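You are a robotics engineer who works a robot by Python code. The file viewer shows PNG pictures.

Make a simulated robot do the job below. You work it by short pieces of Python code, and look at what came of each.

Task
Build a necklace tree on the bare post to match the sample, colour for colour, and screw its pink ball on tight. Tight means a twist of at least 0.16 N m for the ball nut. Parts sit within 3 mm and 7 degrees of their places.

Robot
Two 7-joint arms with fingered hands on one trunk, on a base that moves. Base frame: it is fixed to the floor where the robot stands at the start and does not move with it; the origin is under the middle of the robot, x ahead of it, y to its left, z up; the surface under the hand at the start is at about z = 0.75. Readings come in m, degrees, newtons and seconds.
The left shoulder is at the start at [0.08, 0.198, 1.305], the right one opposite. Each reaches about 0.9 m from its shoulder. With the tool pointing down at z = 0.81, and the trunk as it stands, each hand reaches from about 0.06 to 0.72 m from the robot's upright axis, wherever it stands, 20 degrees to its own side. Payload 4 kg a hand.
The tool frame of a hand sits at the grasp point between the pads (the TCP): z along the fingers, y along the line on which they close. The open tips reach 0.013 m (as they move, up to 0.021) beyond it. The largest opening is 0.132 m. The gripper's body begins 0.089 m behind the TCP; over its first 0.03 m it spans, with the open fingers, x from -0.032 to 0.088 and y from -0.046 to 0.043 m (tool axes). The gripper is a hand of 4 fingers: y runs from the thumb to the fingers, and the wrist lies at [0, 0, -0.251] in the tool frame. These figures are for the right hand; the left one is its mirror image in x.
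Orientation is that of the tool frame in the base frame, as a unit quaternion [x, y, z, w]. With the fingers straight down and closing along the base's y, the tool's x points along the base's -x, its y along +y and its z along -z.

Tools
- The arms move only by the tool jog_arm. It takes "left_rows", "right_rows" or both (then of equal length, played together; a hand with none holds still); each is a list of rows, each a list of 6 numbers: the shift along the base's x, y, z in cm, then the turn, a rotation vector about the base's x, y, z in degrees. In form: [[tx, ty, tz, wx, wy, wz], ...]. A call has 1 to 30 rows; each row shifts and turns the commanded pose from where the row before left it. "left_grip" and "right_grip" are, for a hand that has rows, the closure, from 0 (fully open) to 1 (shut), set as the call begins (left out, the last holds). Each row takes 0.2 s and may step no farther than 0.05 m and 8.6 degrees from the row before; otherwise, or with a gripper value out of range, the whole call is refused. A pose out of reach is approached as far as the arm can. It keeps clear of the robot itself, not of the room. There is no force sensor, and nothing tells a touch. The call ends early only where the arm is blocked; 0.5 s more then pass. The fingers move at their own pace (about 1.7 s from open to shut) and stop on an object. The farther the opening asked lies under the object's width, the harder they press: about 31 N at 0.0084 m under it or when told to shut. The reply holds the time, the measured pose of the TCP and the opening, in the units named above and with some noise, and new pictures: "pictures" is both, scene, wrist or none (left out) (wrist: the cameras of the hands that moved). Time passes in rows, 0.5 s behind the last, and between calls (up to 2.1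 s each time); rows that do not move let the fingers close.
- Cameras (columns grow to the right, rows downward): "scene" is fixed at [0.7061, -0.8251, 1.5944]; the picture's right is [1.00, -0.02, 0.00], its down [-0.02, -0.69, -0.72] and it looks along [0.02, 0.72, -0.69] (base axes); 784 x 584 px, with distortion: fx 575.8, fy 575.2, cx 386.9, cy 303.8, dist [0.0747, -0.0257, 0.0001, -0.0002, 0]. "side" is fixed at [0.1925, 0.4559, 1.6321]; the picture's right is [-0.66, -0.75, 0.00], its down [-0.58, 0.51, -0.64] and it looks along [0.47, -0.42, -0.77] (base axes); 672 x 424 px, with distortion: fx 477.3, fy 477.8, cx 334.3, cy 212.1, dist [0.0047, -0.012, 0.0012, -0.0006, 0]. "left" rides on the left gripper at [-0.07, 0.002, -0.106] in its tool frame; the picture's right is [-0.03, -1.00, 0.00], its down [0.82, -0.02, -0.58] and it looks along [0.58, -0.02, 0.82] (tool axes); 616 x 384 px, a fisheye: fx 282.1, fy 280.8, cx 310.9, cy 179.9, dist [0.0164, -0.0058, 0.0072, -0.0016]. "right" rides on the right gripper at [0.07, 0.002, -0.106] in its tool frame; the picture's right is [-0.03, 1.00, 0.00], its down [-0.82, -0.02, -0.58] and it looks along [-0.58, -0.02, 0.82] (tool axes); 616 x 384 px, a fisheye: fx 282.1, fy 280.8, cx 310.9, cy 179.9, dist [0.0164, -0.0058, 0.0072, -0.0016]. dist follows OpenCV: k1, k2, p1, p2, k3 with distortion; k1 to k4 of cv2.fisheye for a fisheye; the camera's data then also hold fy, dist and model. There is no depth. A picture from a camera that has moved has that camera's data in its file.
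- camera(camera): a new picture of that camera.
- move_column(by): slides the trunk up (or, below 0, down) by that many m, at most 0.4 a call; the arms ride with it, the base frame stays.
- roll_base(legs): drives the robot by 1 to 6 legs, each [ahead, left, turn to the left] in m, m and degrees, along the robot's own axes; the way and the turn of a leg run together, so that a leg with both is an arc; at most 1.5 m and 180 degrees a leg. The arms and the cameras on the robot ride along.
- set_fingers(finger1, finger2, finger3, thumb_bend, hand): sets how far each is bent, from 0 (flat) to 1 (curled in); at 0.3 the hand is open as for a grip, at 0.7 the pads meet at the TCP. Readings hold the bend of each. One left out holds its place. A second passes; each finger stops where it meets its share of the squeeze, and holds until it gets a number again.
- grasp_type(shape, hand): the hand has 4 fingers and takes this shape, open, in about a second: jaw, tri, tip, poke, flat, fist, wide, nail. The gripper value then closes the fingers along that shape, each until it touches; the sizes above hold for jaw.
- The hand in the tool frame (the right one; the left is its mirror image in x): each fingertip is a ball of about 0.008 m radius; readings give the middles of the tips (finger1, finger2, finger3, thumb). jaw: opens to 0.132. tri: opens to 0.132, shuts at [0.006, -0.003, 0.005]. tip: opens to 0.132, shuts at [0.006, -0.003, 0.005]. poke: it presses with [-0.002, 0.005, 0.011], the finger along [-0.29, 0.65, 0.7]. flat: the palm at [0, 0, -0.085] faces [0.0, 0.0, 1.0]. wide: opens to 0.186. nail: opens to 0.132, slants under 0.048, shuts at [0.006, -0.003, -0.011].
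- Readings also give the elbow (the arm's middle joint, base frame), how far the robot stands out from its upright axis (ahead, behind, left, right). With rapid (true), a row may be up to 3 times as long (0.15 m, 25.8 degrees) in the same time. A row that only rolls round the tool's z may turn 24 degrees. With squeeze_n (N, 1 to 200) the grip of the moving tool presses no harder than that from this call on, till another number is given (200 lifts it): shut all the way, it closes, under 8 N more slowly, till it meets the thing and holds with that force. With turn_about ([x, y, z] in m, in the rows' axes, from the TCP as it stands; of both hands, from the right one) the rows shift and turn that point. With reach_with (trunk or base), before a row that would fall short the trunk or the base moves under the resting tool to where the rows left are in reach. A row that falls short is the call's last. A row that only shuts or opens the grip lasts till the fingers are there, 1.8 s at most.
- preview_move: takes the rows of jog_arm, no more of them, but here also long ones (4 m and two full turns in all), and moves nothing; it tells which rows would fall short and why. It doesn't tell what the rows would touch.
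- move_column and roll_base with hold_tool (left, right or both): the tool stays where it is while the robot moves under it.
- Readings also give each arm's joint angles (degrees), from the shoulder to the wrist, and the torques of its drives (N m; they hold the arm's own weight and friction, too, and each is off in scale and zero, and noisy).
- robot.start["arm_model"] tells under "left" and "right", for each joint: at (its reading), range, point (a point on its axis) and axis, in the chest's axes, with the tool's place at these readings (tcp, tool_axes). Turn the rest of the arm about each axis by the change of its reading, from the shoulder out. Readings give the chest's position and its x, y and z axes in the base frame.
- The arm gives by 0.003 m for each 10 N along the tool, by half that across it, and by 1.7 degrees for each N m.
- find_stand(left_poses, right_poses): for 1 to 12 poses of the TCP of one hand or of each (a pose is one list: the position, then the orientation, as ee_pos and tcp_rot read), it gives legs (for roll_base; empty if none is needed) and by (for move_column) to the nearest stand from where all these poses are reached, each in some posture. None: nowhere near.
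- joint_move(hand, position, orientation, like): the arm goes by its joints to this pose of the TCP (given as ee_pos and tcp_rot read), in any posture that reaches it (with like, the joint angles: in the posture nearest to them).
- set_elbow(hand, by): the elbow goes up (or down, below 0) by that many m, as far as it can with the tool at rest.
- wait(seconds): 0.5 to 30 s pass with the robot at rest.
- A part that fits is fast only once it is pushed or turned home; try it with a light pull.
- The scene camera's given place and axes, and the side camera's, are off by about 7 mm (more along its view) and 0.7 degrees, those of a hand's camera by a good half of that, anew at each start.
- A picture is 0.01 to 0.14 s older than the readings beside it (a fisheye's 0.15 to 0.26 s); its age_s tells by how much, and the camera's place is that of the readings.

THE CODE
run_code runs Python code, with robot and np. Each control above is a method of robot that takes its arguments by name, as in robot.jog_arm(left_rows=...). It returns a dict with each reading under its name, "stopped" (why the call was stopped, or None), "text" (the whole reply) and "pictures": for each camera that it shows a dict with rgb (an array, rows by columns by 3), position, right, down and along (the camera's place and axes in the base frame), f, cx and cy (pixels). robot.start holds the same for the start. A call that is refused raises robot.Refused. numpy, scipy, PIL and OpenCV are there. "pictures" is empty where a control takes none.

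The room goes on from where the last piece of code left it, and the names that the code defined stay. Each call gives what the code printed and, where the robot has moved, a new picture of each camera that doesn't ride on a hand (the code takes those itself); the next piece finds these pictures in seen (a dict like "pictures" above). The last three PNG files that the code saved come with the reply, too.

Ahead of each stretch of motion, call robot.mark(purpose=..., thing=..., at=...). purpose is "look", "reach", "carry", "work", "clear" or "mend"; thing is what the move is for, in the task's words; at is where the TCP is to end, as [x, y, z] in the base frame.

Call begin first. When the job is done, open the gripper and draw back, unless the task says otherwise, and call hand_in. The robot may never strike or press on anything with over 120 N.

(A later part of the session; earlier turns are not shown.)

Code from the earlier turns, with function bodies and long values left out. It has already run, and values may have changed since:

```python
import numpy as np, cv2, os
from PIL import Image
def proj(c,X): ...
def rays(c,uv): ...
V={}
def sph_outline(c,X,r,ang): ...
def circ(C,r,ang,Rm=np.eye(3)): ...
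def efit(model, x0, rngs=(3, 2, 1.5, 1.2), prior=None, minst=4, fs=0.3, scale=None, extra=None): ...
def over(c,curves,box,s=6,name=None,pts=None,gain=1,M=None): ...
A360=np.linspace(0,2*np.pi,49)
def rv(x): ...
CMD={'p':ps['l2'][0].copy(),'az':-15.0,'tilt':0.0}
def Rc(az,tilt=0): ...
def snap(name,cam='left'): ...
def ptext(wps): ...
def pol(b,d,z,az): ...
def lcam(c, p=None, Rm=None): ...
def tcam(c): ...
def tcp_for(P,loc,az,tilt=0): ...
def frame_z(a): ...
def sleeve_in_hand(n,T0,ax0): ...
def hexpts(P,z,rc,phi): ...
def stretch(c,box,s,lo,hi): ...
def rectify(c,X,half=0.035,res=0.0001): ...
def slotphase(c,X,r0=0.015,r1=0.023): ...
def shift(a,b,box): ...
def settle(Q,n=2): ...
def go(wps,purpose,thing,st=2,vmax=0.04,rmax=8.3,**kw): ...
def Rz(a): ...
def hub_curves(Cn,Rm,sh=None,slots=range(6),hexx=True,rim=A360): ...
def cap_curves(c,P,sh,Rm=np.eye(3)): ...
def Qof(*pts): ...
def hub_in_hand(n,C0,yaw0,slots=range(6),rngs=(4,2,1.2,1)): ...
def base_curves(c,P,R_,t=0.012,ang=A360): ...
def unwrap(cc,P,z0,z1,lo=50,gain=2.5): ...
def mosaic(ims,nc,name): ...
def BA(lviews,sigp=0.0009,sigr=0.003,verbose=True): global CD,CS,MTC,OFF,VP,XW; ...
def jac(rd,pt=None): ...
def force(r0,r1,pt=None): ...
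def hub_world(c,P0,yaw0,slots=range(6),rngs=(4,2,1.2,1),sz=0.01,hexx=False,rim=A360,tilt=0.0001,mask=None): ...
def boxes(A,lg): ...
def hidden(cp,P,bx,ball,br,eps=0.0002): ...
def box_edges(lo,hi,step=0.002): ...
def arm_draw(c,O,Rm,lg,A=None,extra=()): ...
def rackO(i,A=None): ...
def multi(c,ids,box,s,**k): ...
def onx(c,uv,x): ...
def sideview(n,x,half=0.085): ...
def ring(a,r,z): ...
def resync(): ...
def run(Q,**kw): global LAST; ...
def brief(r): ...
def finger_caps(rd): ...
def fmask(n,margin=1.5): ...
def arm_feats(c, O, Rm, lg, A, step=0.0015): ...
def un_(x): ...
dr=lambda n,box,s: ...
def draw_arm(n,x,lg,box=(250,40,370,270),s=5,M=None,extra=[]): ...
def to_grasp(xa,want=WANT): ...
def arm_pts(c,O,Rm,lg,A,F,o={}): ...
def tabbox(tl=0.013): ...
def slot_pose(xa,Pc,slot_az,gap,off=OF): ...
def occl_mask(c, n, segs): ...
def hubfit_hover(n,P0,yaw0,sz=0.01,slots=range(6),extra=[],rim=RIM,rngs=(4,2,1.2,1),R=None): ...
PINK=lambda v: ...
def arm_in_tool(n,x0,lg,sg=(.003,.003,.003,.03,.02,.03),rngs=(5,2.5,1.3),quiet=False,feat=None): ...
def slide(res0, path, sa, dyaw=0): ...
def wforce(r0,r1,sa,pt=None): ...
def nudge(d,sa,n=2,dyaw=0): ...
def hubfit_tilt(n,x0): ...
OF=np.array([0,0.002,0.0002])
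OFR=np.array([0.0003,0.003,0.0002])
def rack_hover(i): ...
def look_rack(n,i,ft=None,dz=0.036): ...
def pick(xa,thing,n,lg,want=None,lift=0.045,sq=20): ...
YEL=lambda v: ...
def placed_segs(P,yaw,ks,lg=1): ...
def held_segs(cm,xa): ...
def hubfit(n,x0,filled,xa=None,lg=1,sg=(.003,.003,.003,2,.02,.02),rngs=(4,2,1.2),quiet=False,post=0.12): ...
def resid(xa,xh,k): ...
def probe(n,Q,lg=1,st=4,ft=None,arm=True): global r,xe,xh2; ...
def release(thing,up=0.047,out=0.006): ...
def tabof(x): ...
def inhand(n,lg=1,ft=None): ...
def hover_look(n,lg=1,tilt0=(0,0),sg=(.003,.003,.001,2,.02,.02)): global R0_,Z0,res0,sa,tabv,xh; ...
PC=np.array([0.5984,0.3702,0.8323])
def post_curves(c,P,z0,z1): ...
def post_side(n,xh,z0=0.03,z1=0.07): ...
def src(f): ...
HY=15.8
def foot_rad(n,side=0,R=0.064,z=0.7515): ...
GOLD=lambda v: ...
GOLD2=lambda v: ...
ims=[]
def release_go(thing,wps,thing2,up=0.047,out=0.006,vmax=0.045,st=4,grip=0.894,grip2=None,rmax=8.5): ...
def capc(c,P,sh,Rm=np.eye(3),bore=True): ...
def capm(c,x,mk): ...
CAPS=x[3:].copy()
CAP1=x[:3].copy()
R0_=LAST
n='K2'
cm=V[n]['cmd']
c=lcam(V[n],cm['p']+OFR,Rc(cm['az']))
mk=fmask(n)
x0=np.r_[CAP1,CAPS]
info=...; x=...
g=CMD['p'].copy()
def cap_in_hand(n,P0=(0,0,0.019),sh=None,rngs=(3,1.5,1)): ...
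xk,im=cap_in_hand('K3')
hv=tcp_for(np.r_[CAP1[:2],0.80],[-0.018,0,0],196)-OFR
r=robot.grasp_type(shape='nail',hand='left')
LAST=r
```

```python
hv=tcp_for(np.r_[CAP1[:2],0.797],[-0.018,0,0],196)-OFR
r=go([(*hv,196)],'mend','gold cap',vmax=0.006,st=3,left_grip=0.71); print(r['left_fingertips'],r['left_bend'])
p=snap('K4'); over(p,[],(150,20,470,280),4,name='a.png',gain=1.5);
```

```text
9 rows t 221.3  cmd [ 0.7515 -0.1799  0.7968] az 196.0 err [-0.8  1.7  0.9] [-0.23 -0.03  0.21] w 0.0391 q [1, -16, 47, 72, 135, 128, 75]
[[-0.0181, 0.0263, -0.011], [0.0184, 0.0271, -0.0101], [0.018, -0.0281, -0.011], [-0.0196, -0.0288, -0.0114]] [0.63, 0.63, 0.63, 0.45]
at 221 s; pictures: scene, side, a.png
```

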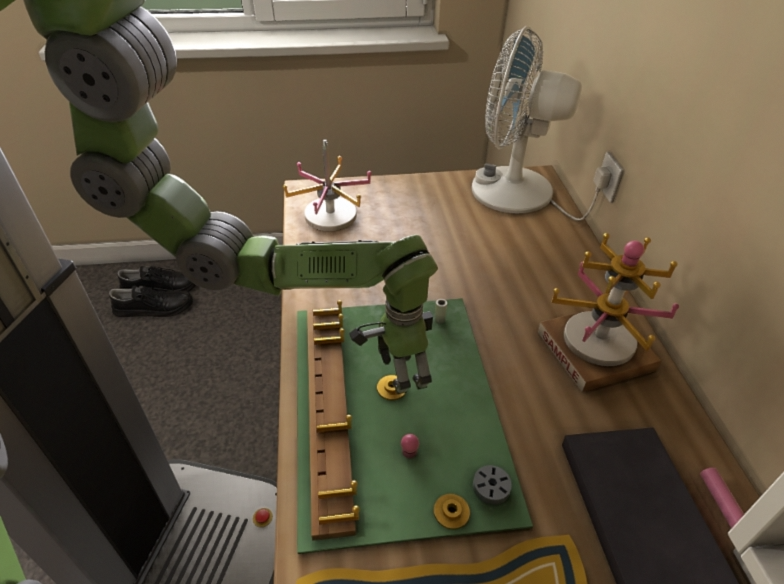

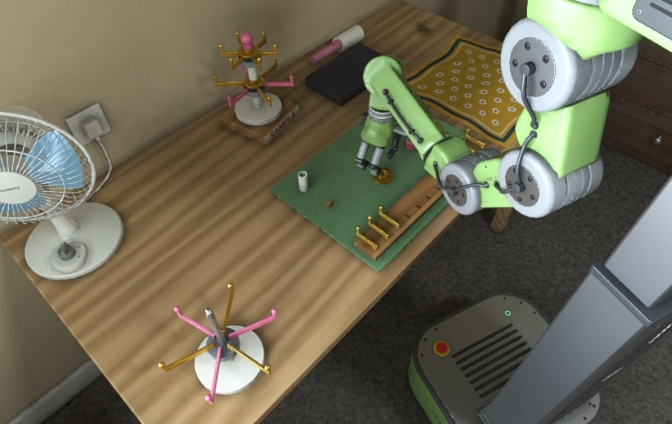

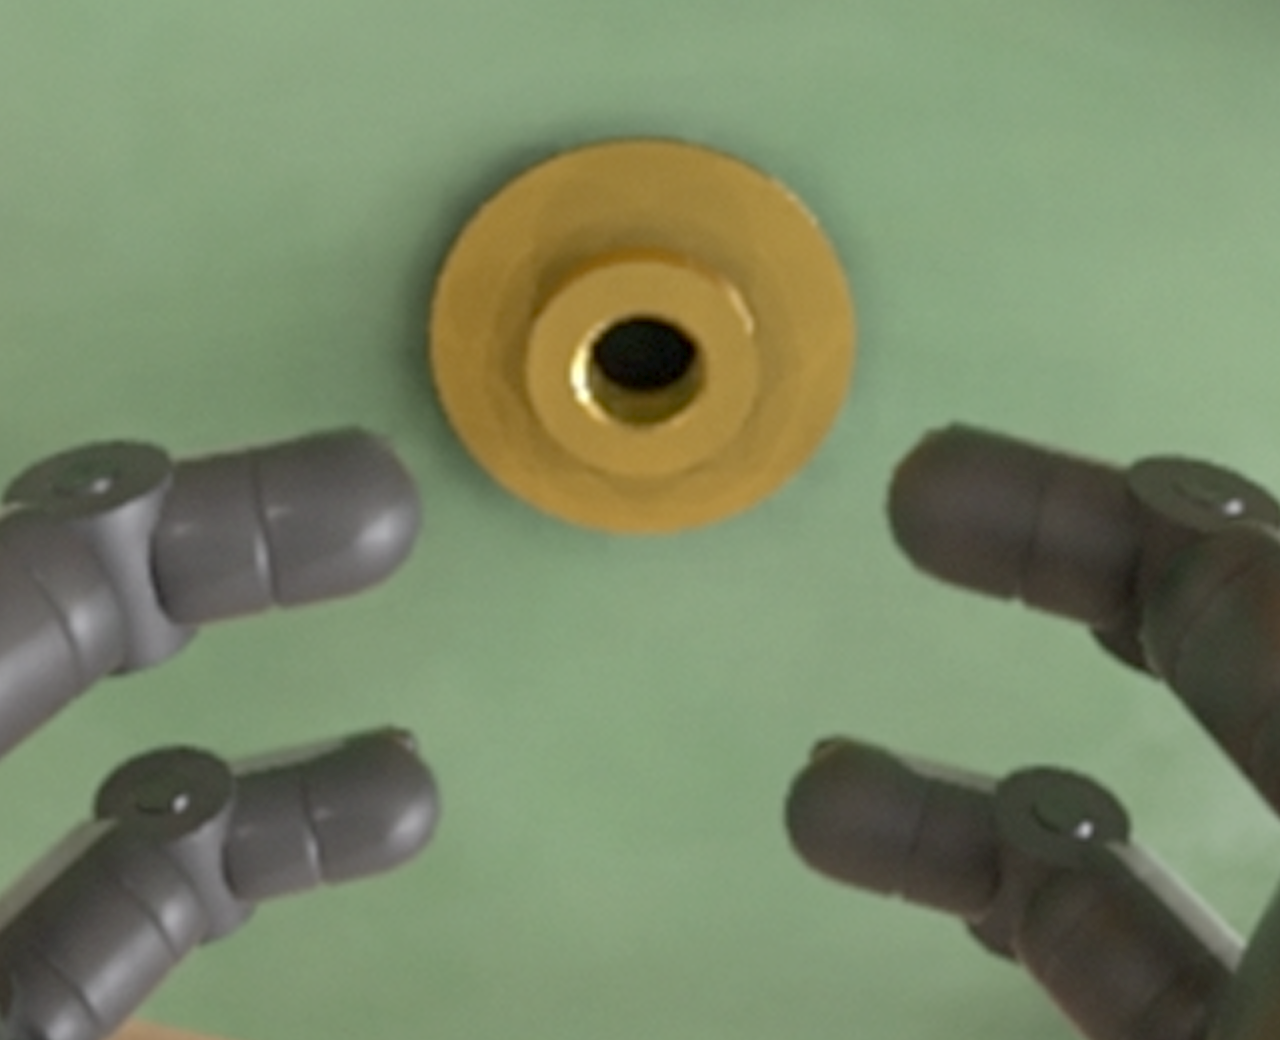

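```python
c=tcam(V['K4']); T=np.array(V['K4']['read']['left_fingertips'])
Tn=np.array([[-.018,.0275,-.011],[.018,.0275,-.011],[.018,-.0275,-.011],[-.018,-.0275,-.011]])
cur=[sph_outline(c,t,0.008) for t in Tn]
ims=[over(c,cur,b,14,gain=2.0) for b in [(205,185,270,235),(338,185,403,235),(200,115,265,165),(362,115,427,165)]]
Image.fromarray(np.vstack([np.hstack(ims[:2]),np.hstack(ims[2:])])).save('a.png')
n='K4'; cm=V[n]['cmd']; cw=lcam(V[n],cm['p']+OFR,Rc(cm['az'])); mk=fmask(n); x0=np.r_[CAP1,CAPS]
x,info=efit(lambda x:capm(cw,x,mk),x0,rngs=(3,1.5,1),prior=(x0,np.array([.003,.003,.003,.0001,.0001,.0001,.0001,.0001])),scale=[1e-3]*8,minst=0.5)
print((x*1e3).round(2),info['mad'],info['n'])
```

```text
Traceback (most recent call last):
  File "code107", line 4, in <module>
    cur=[sph_outline(c,t,0.008) for t in Tn]
         ~~~~~~~~~~~^^^^^^^^^^^
TypeError: sph_outline() missing 1 required positional argument: 'ang'
at 221 s; pictures: none, as the robot has not moved
```

```python
cur=[sph_outline(c,t,0.008,A360) for t in Tn]
ims=[over(c,cur,b,14,gain=2.0) for b in [(205,185,270,235),(338,185,403,235),(200,115,265,165),(362,115,427,165)]]
Image.fromarray(np.vstack([np.hstack(ims[:2]),np.hstack(ims[2:])])).save('a.png')
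n='K4'; cm=V[n]['cmd']; cw=lcam(V[n],cm['p']+OFR,Rc(cm['az'])); mk=fmask(n); x0=np.r_[CAP1,CAPS]
x,info=efit(lambda x:capm(cw,x,mk),x0,rngs=(3,1.5,1),prior=(x0,np.array([.003,.003,.003,.0001,.0001,.0001,.0001,.0001])),scale=[1e-3]*8,minst=0.5)
print((x*1e3).round(2),info['mad'],info['n']); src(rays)
```

```text
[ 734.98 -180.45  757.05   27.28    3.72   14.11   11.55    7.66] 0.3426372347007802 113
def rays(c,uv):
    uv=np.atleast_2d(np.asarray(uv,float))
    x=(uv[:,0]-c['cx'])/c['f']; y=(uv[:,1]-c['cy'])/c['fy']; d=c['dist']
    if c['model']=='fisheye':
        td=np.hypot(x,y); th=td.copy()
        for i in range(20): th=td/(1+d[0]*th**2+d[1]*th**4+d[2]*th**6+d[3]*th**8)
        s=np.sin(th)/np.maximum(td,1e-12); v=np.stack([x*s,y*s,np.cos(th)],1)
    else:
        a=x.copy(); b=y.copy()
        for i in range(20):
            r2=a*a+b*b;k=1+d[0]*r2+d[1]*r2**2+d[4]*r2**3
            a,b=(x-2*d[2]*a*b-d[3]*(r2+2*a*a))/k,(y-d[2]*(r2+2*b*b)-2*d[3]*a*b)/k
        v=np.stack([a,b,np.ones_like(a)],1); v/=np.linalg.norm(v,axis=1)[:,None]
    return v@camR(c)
at 221 s; pictures: a.png
```

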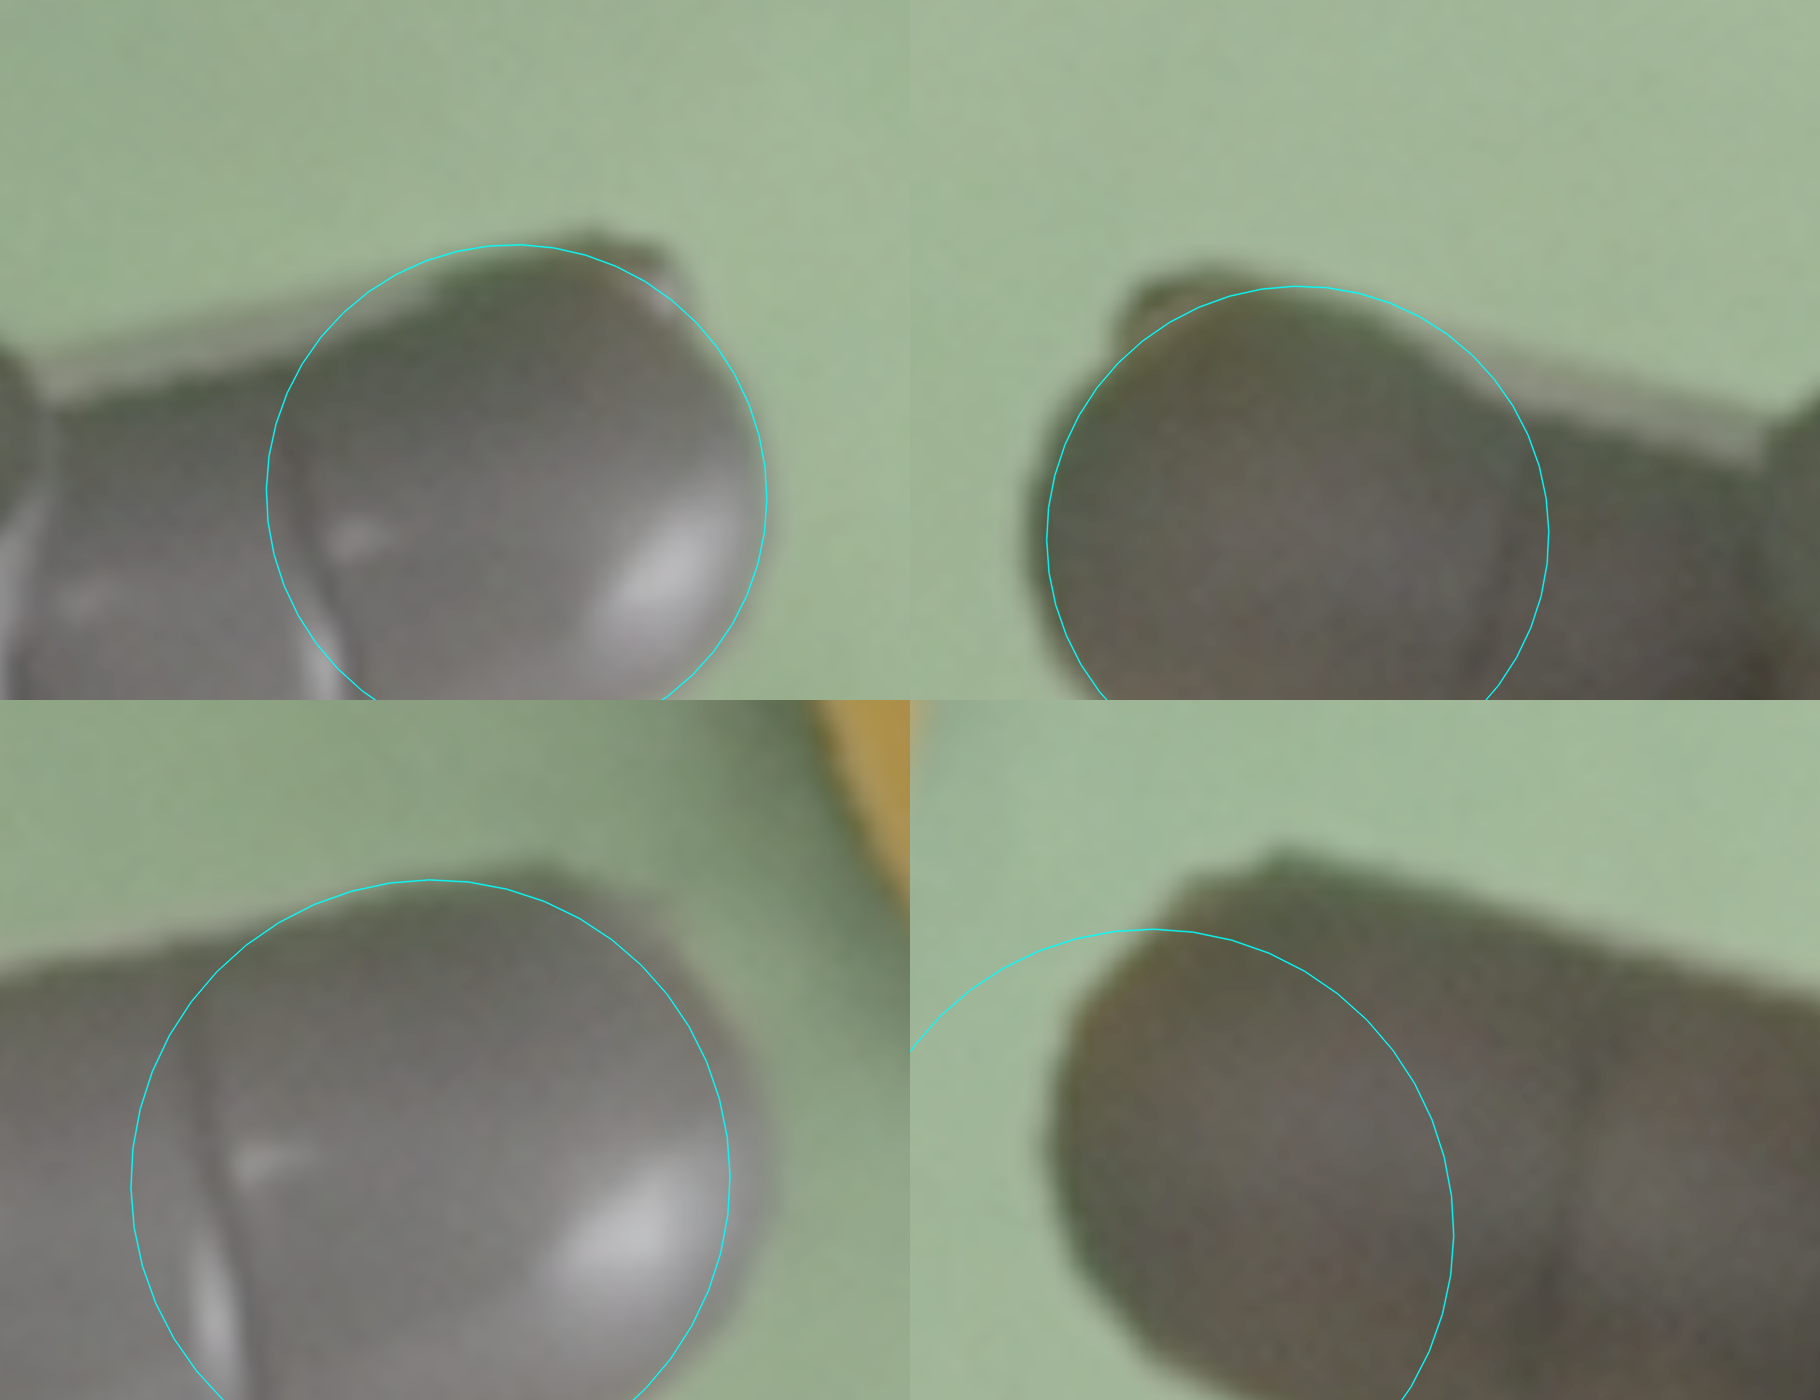

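```python
rr=robot.camera(camera='left'); print([k for k in rr.keys()]); print(rr['text'][:600])
p=snap('K5'); c=tcam(V['K5'])
def tipfit(n,T0,inner=70):
    c=tcam(V[n]); out=[]
    for t in T0:
        def m(x):
            o=sph_outline(c,np.r_[t[0],x[0],x[1]],0.008,np.radians(np.arange(0,360,6.))); uv=proj(c,o); cc=proj(c,np.r_[t[0],x[0],x[1]][None])[0]
            return o
        o=m(t[1:]); uv=proj(c,o); cc=uv.mean(0); d=uv-cc; ang=np.degrees(np.arctan2(d[:,1],d[:,0]*np.sign(t[1]))); sel=(ang>-25)&(ang<inner); idx=np.where(sel)[0]; idx=idx[np.argsort(ang[idx])]
        x,info=efit(lambda x:[(c,m(x)[idx],{})],t[1:],rngs=(14,5,2),scale=[1e-3]*2); out.append(np.r_[t[0],x])
    return np.array(out)
T=tipfit('K5',Tn); print((T*1e3).round(1))
over(c,[sph_outline(c,t,0.008,A360) for t in T],(150,90,470,260),5,name='a.png',gain=1.5);
```

```text
['stopped', 'text', 'taken', 'pictures']
taken
[[-18.   26.5  -9.7]
 [ 18.   27.3 -11.1]
 [ 18.  -26.7 -10.8]
 [-18.  -33.8  -5.2]]
at 221 s; pictures: a.png
```

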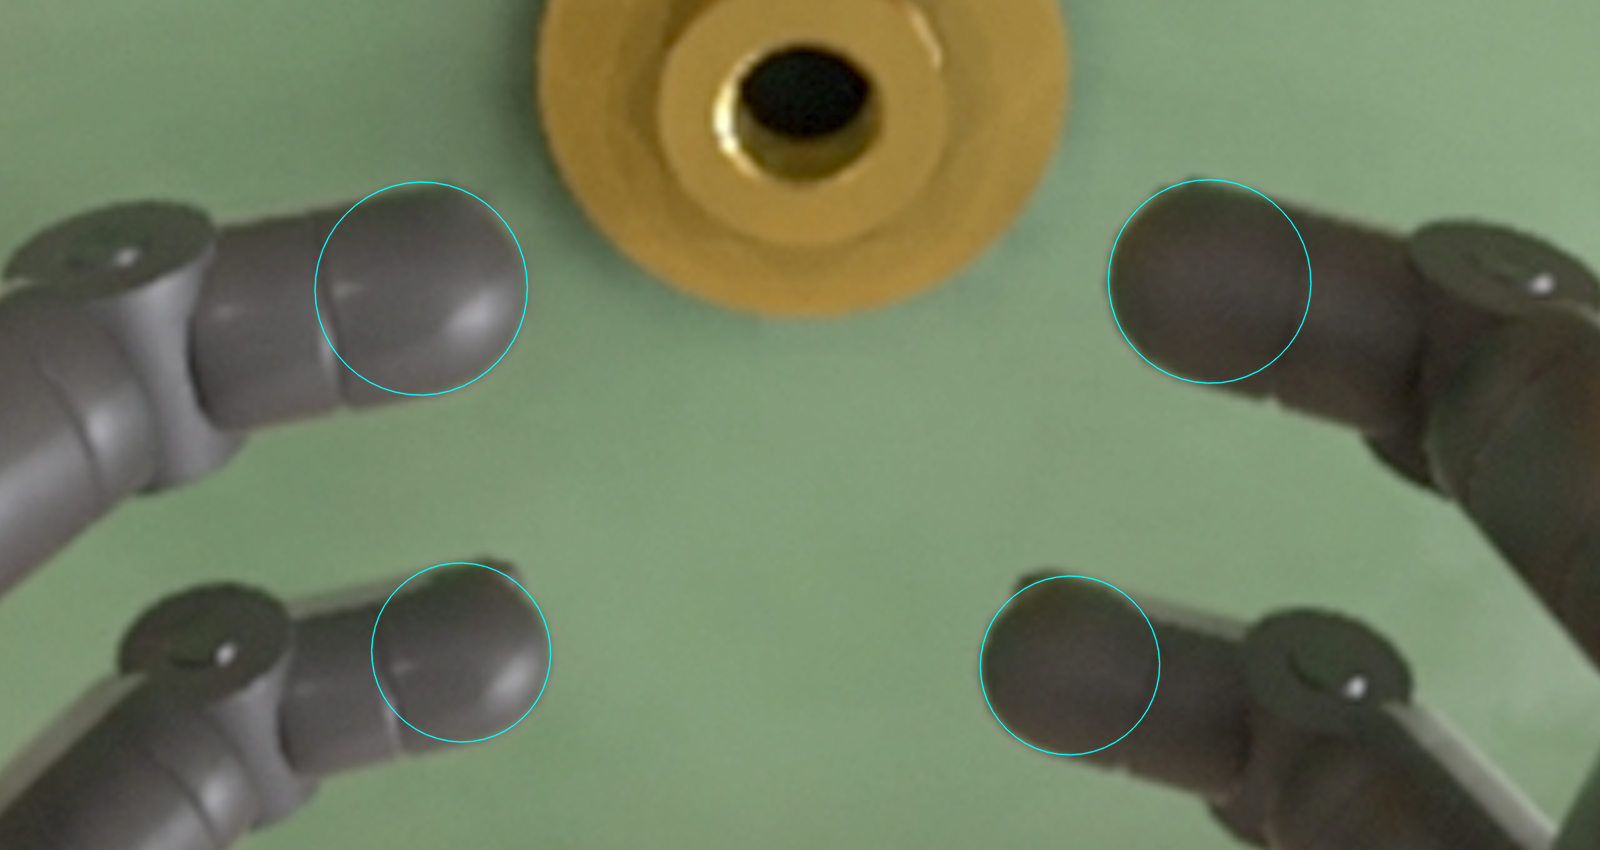

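```python
R0_=LAST
g=np.r_[0.7348,-0.1812,0.7560]-OFR
r=go([(g[0]+0.001,g[1],g[2]+0.022,196),(g[0],g[1],g[2]+0.008,196),(*g,196)],'mend','gold cap',vmax=0.009,st=3,left_grip=0.606)
print(force(R0_,r).round(1),r['left_fingertips']); p=snap('K6')
xk,im=cap_in_hand('K6',(0,0,0),rngs=(4,2,1))
c=tcam(V['K6']); over(c,[circ(xk[:3]-[0,0,CAPS[1]],CAPS[0],A360),circ(xk[:3]-[0,0,CAPS[3]],CAPS[2],A360)],(170,95,450,275),6,name='a.png',gain=1.5);
```

```text
11 rows t 223.8  cmd [ 0.7345 -0.1842  0.7558] az 196.0 err [-1.   1.6  2.6] [-0.34 -0.05  0.21] w 0.0515 q [0, -16, 41, 73, 140, 120, 81]
[-0.5  0.7  5.8] [[-0.019, 0.0338, -0.0084], [0.0177, 0.0337, -0.0077], [0.0181, -0.0336, -0.0079], [-0.0191, -0.0342, -0.0074]]
K6 cap in hand [ 0.63 -1.14  1.29] tilt [0.03 0.06] mad 0.21 143
at 224 s; pictures: scene, side, a.png
```

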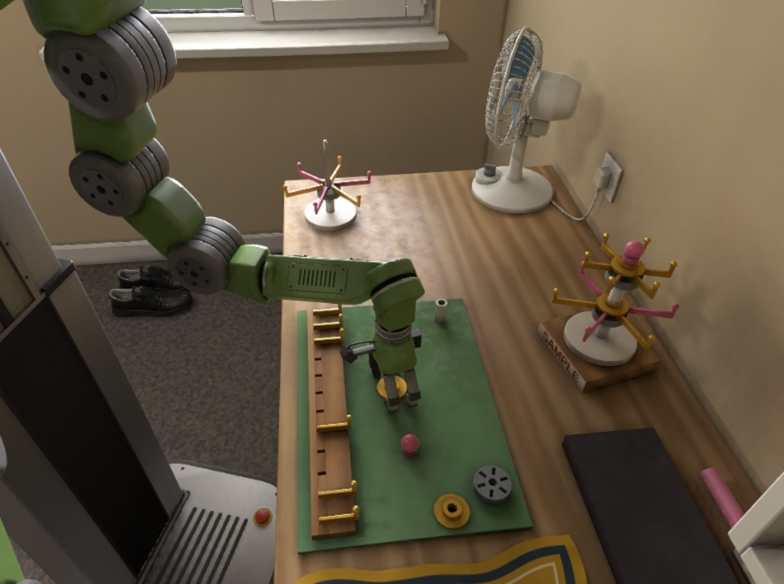

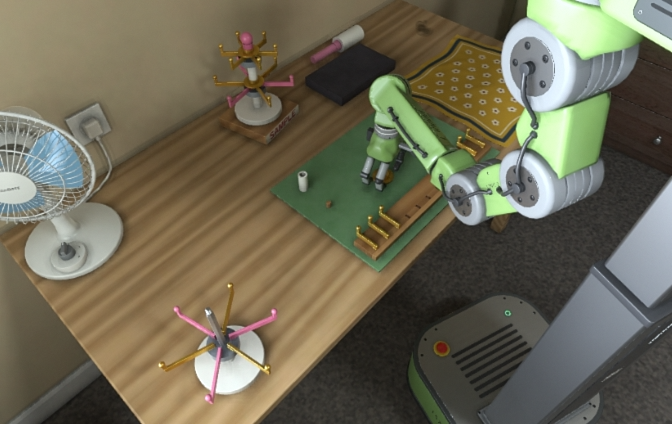

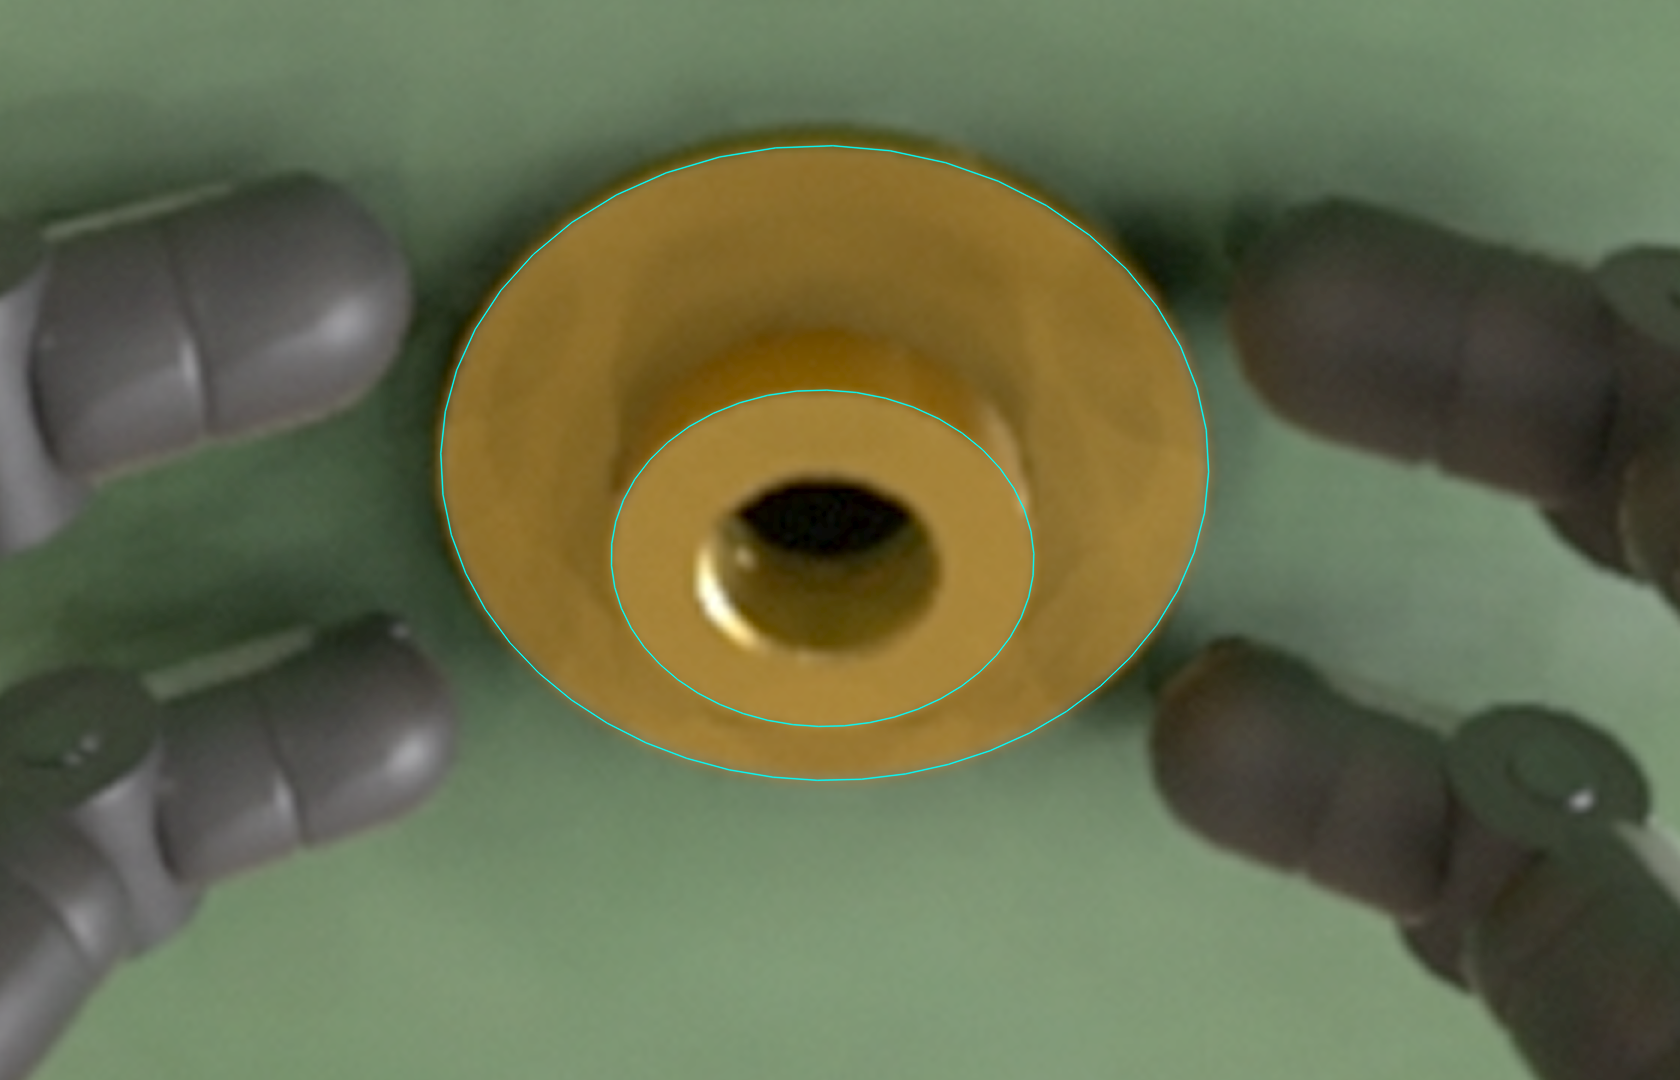

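```python
g=CMD['p'].copy()-[0,0,0.001]
r=run(Qof(g,g,g),left_grip=1.0,squeeze_n=10); print(force(R0_,r).round(1),r['left_fingertips']); p=snap('K7')
xk,im=cap_in_hand('K7',(0,0,-0.001),rngs=(4,2,1))
c=tcam(V['K7']); over(c,[circ(xk[:3]-[0,0,CAPS[1]],CAPS[0],A360),circ(xk[:3]-[0,0,CAPS[3]],CAPS[2],A360)],(170,95,450,275),6,name='a.png',gain=1.5);
```

```text
t 224.9  cmd [ 0.7345 -0.1842  0.7548] az 196.0 err [-0.7  3.3  1. ] [-0.23 -0.03  0.21] w 0.0377 q [0, -16, 40, 73, 140, 119, 81]
[-0.1  1.   4.1] [[-0.0185, 0.027, -0.01], [0.018, 0.0257, -0.0095], [0.0183, -0.0268, -0.011], [-0.0192, -0.0264, -0.0098]]
K7 cap in hand [ 0.54 -0.45 -1.59] tilt [-0.02 -0.1 ] mad 0.19 129
at 225 s; pictures: scene, side, a.png
```

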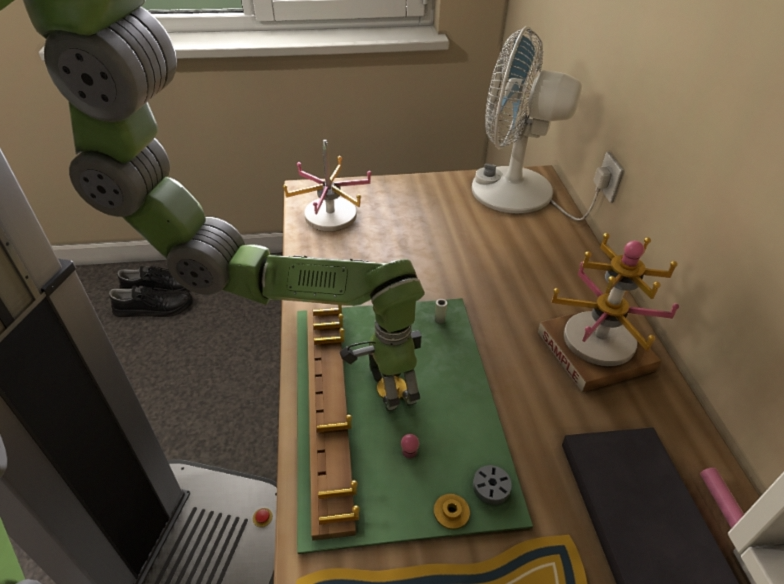

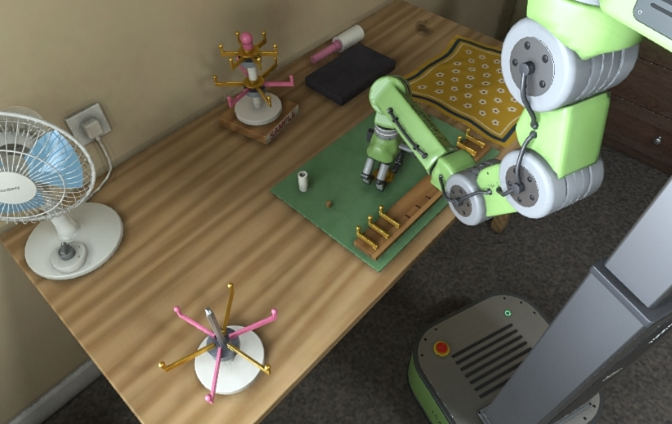

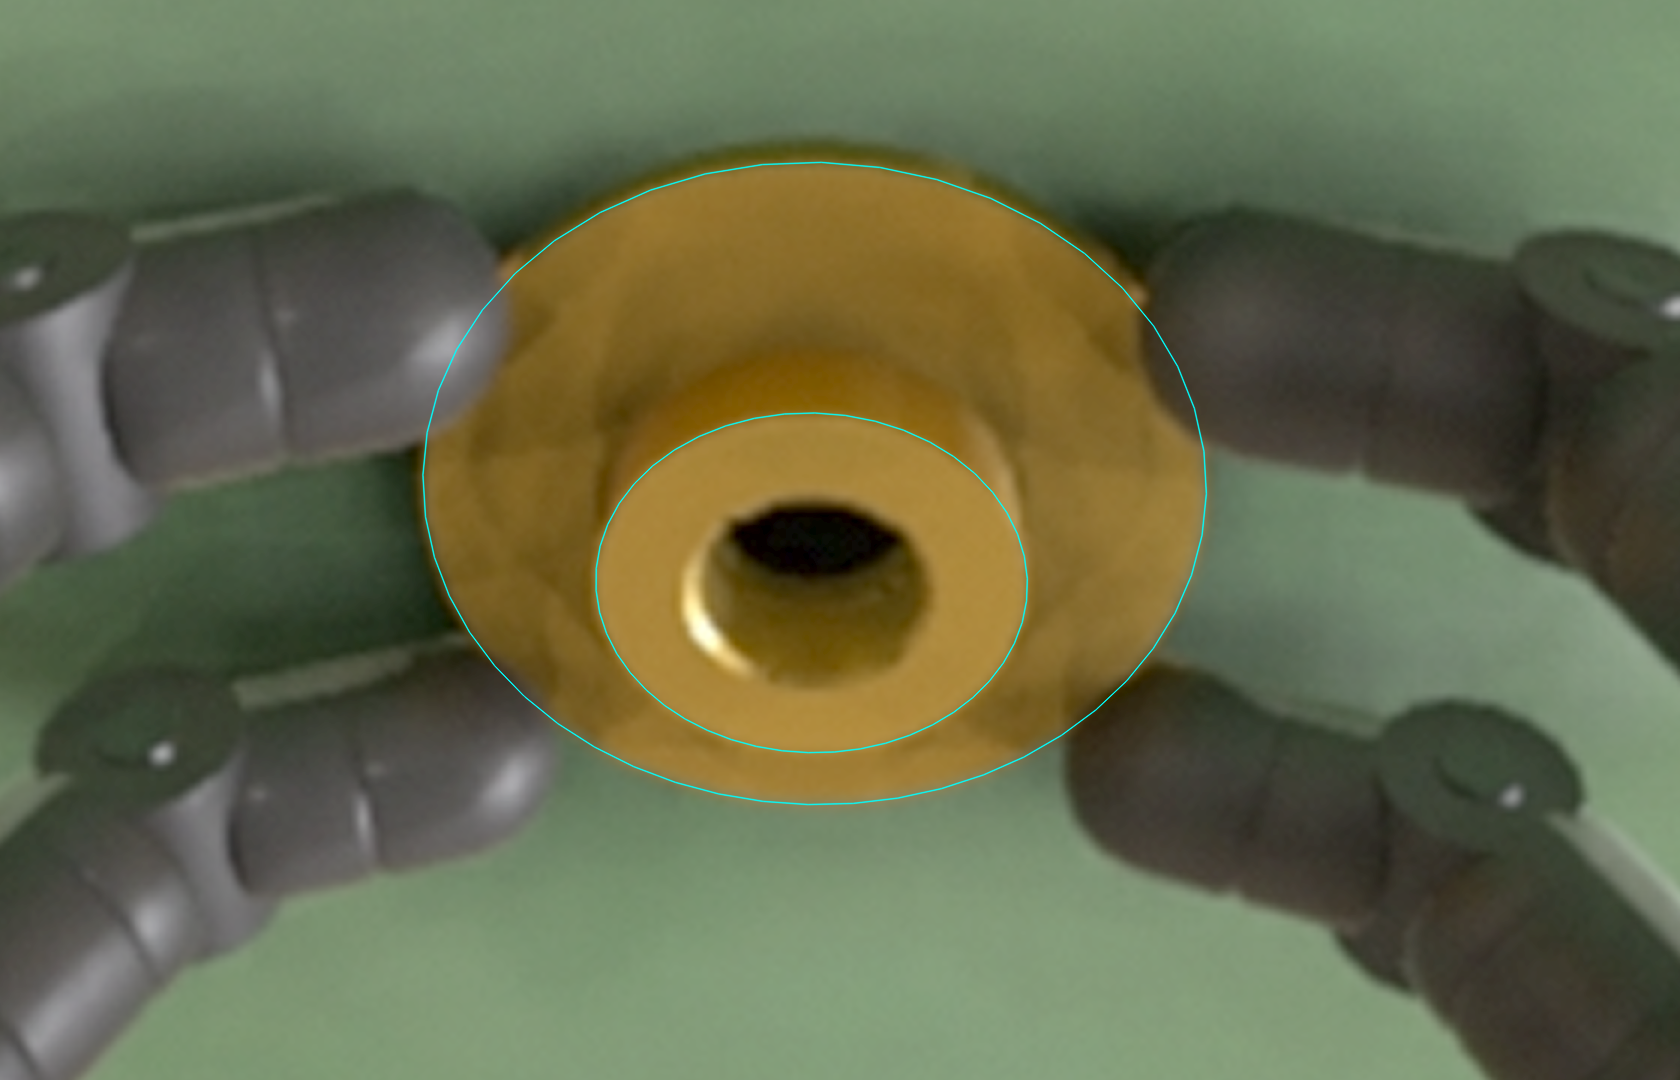

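```python
g=CMD['p'].copy()
r=go([(g[0],g[1],g[2]+0.035)],'carry','gold cap',vmax=0.008,st=3); print(r['left_fingertips']); p=snap('K8')
xk,im=cap_in_hand('K8',xk[:3],rngs=(4,2,1))
c=tcam(V['K8']); over(c,[circ(xk[:3]-[0,0,CAPS[1]],CAPS[0],A360),circ(xk[:3]-[0,0,CAPS[3]],CAPS[2],A360)],(170,95,450,275),5,name='a.png',gain=1.5);
```

```text
10 rows t 227.0  cmd [ 0.7345 -0.1842  0.7898] az 196.0 err [0.3 2.3 0.4] [-0.23 -0.03  0.21] w 0.0364 q [0, -19, 46, 75, 135, 127, 76]
[[-0.0183, 0.0267, -0.0111], [0.0179, 0.026, -0.0113], [0.0183, -0.0268, -0.011], [-0.0192, -0.0264, -0.0098]]
K8 cap in hand [ 0.74 -0.87 -1.18] tilt [-0.44 -0.38] mad 0.24 118
at 227 s; pictures: scene, side, a.png
```

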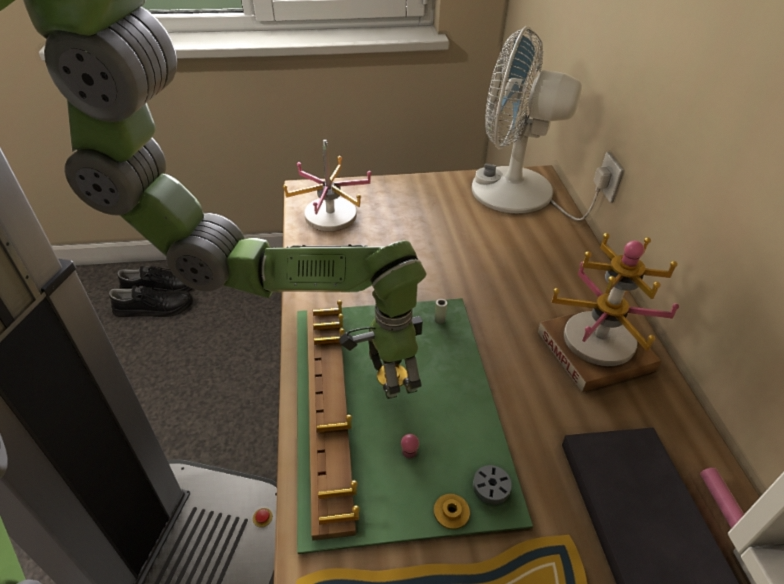

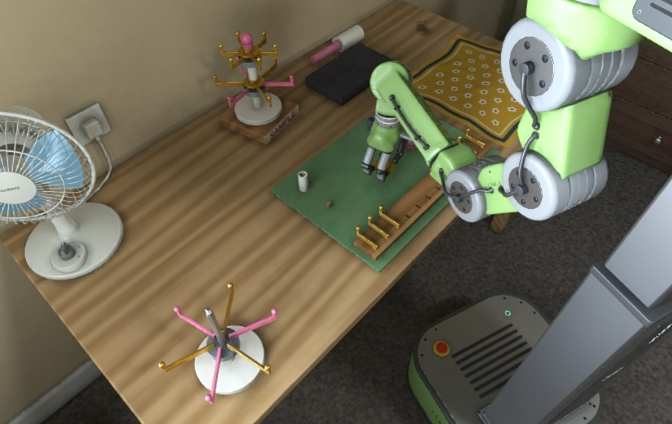

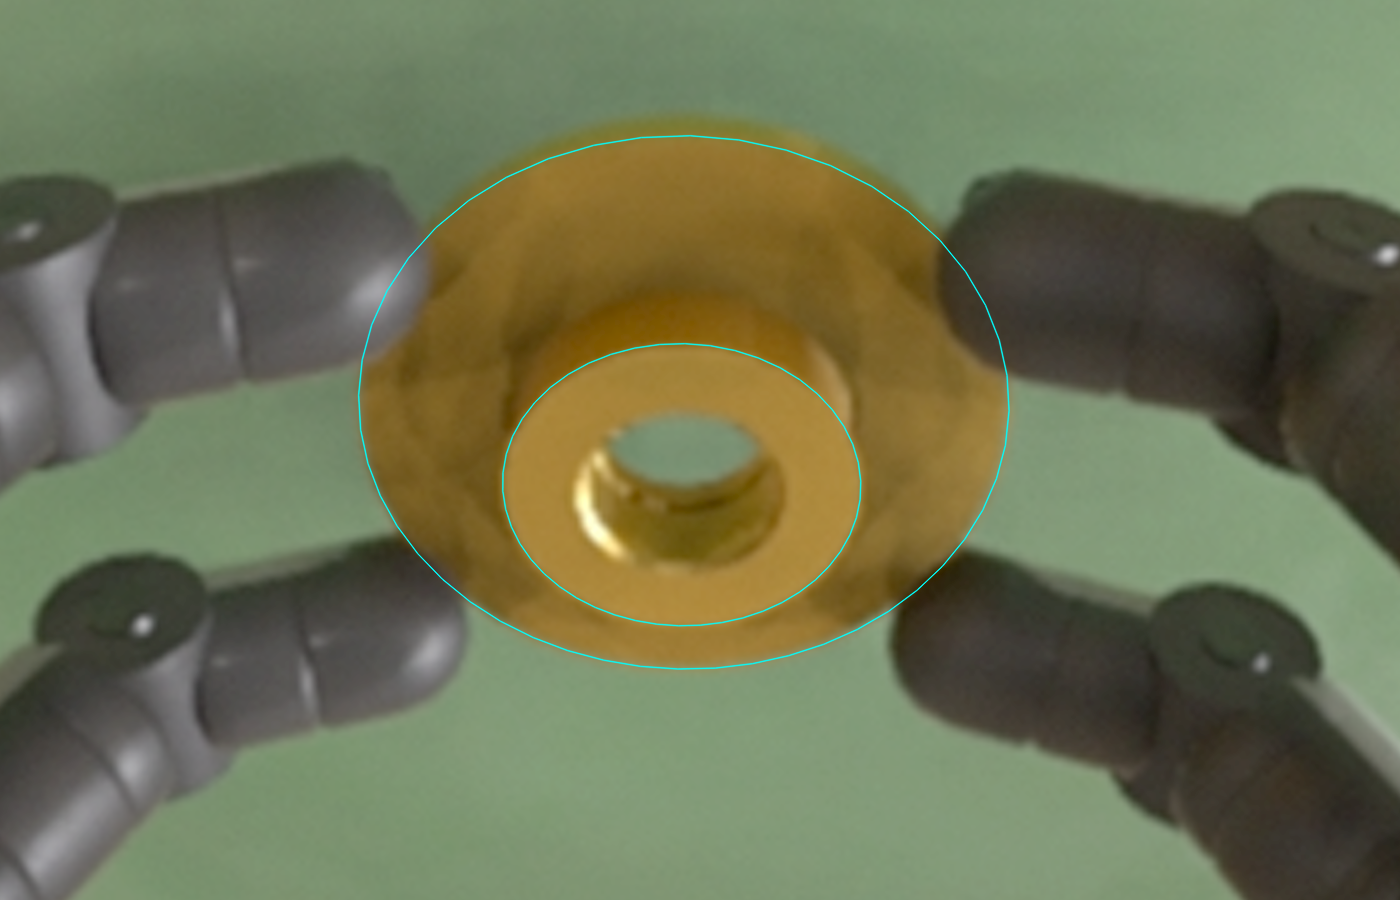

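```python
PP=np.array([0.5987,0.3703])
t=tcp_for(np.r_[PP,0.9576-0.010],xk[:3],196)-OF; print(t)
r=go([(0.745,-0.06,0.865),(0.70,0.17,0.95),(t[0]+0.016,t[1]-0.035,0.982),(t[0],t[1],0.975),(t[0],t[1],0.965)],'carry','gold cap',vmax=0.04,st=1)
R0_=LAST
p=snap('K9')
xk9,im=cap_in_hand('K9',xk[:3],rngs=(3,2,1))
cm=V['K9']['cmd']; c=lcam(V['K9'],cm['p']+OF,Rc(cm['az']))
over(c,hub_curves(PC,Rz(HY))+post_curves(c,np.r_[PP,0.83],0.84,0.9366),(190,40,430,260),6,name='a.png',gain=1.3);
```

```text
[0.5982 0.3673 0.9462]
19 rows t 231.1  cmd [0.5982 0.3673 0.965 ] az 196.0 err [-0.1  3.7  0. ] [-0.36  0.07  0.21] w 0.0364 q [80, 11, 69, 29, 125, 142, -14]
K9 cap in hand [ 1.1  -0.94 -0.52] tilt [-0.89  0.62] mad 0.24 116
at 231 s; pictures: scene, side, a.png
```

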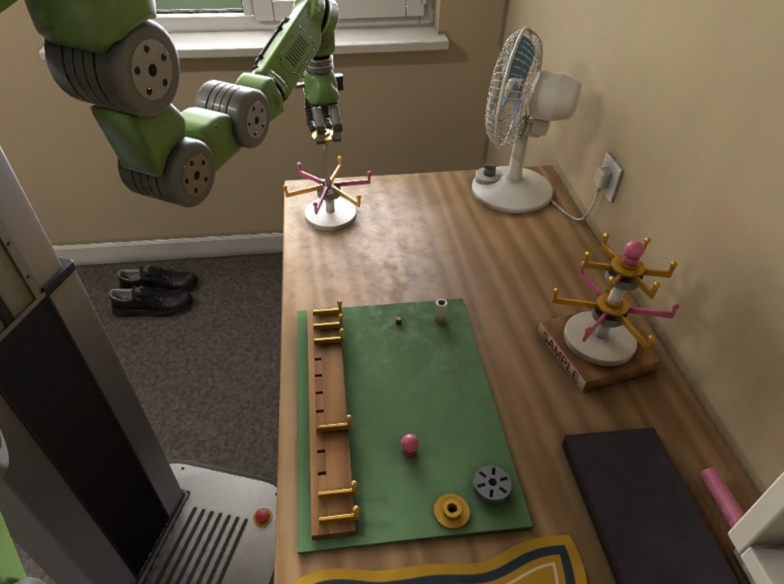

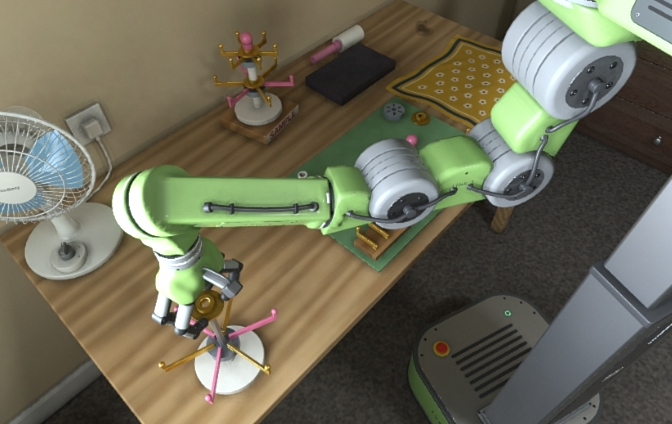

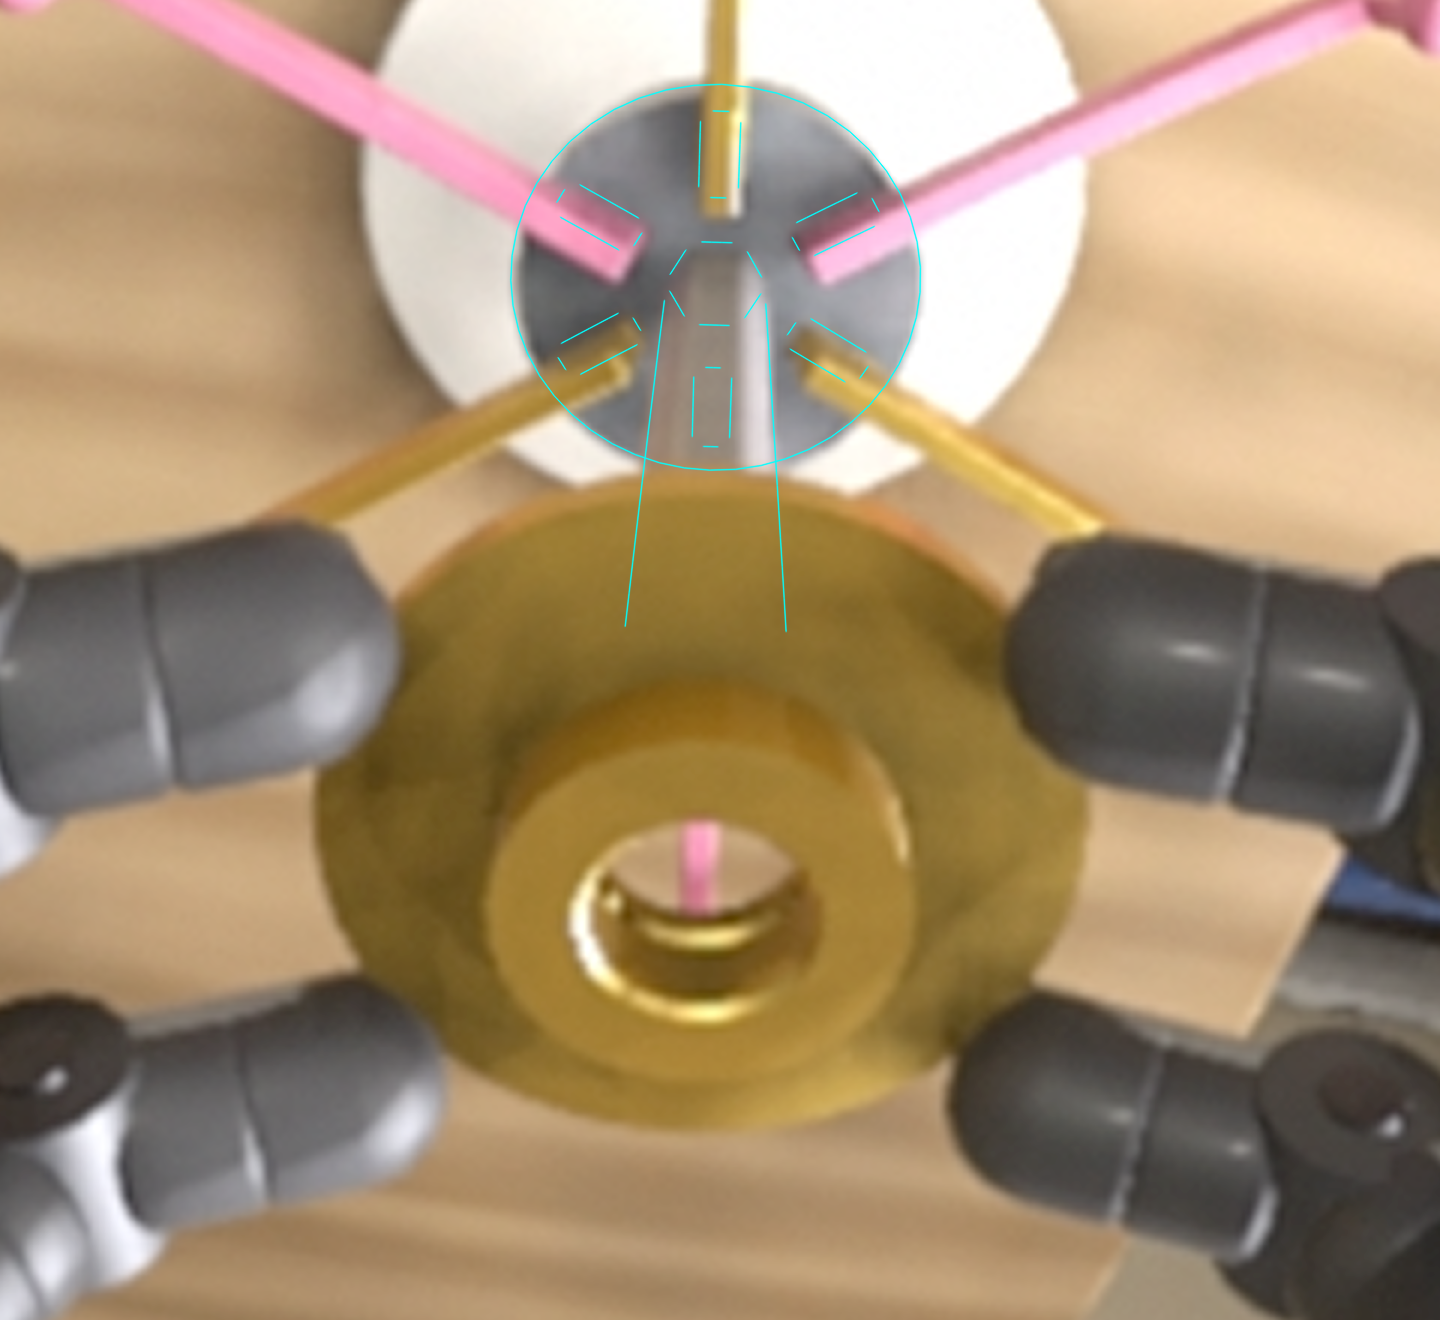

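```python
g=CMD['p'].copy()
r=go([(g[0],g[1],0.9445)],'carry','gold cap',vmax=0.007,st=3); print(force(R0_,r).round(1))
p=snap('K10'); xk,im=cap_in_hand('K10',xk[:3],rngs=(3,2,1))
cm=V['K10']['cmd']; c=lcam(V['K10'],cm['p']+OF,Rc(cm['az']))
over(c,[circ([*PP,0.9576],0.004,A360)],(265,150,355,235),12,name='a.png',gain=1.3);
```

```text
8 rows t 232.8  cmd [0.5982 0.3673 0.9445] az 196.0 err [-0.8  4.2 -0.5] [-0.36  0.07  0.21] w 0.0364 q [80, 10, 66, 32, 127, 139, -12]
[ 0.9  1.1 -0.5]
K10 cap in hand [ 1.13 -0.95 -0.55] tilt [-0.54  0.44] mad 0.24 121
at 233 s; pictures: scene, side, a.png
```

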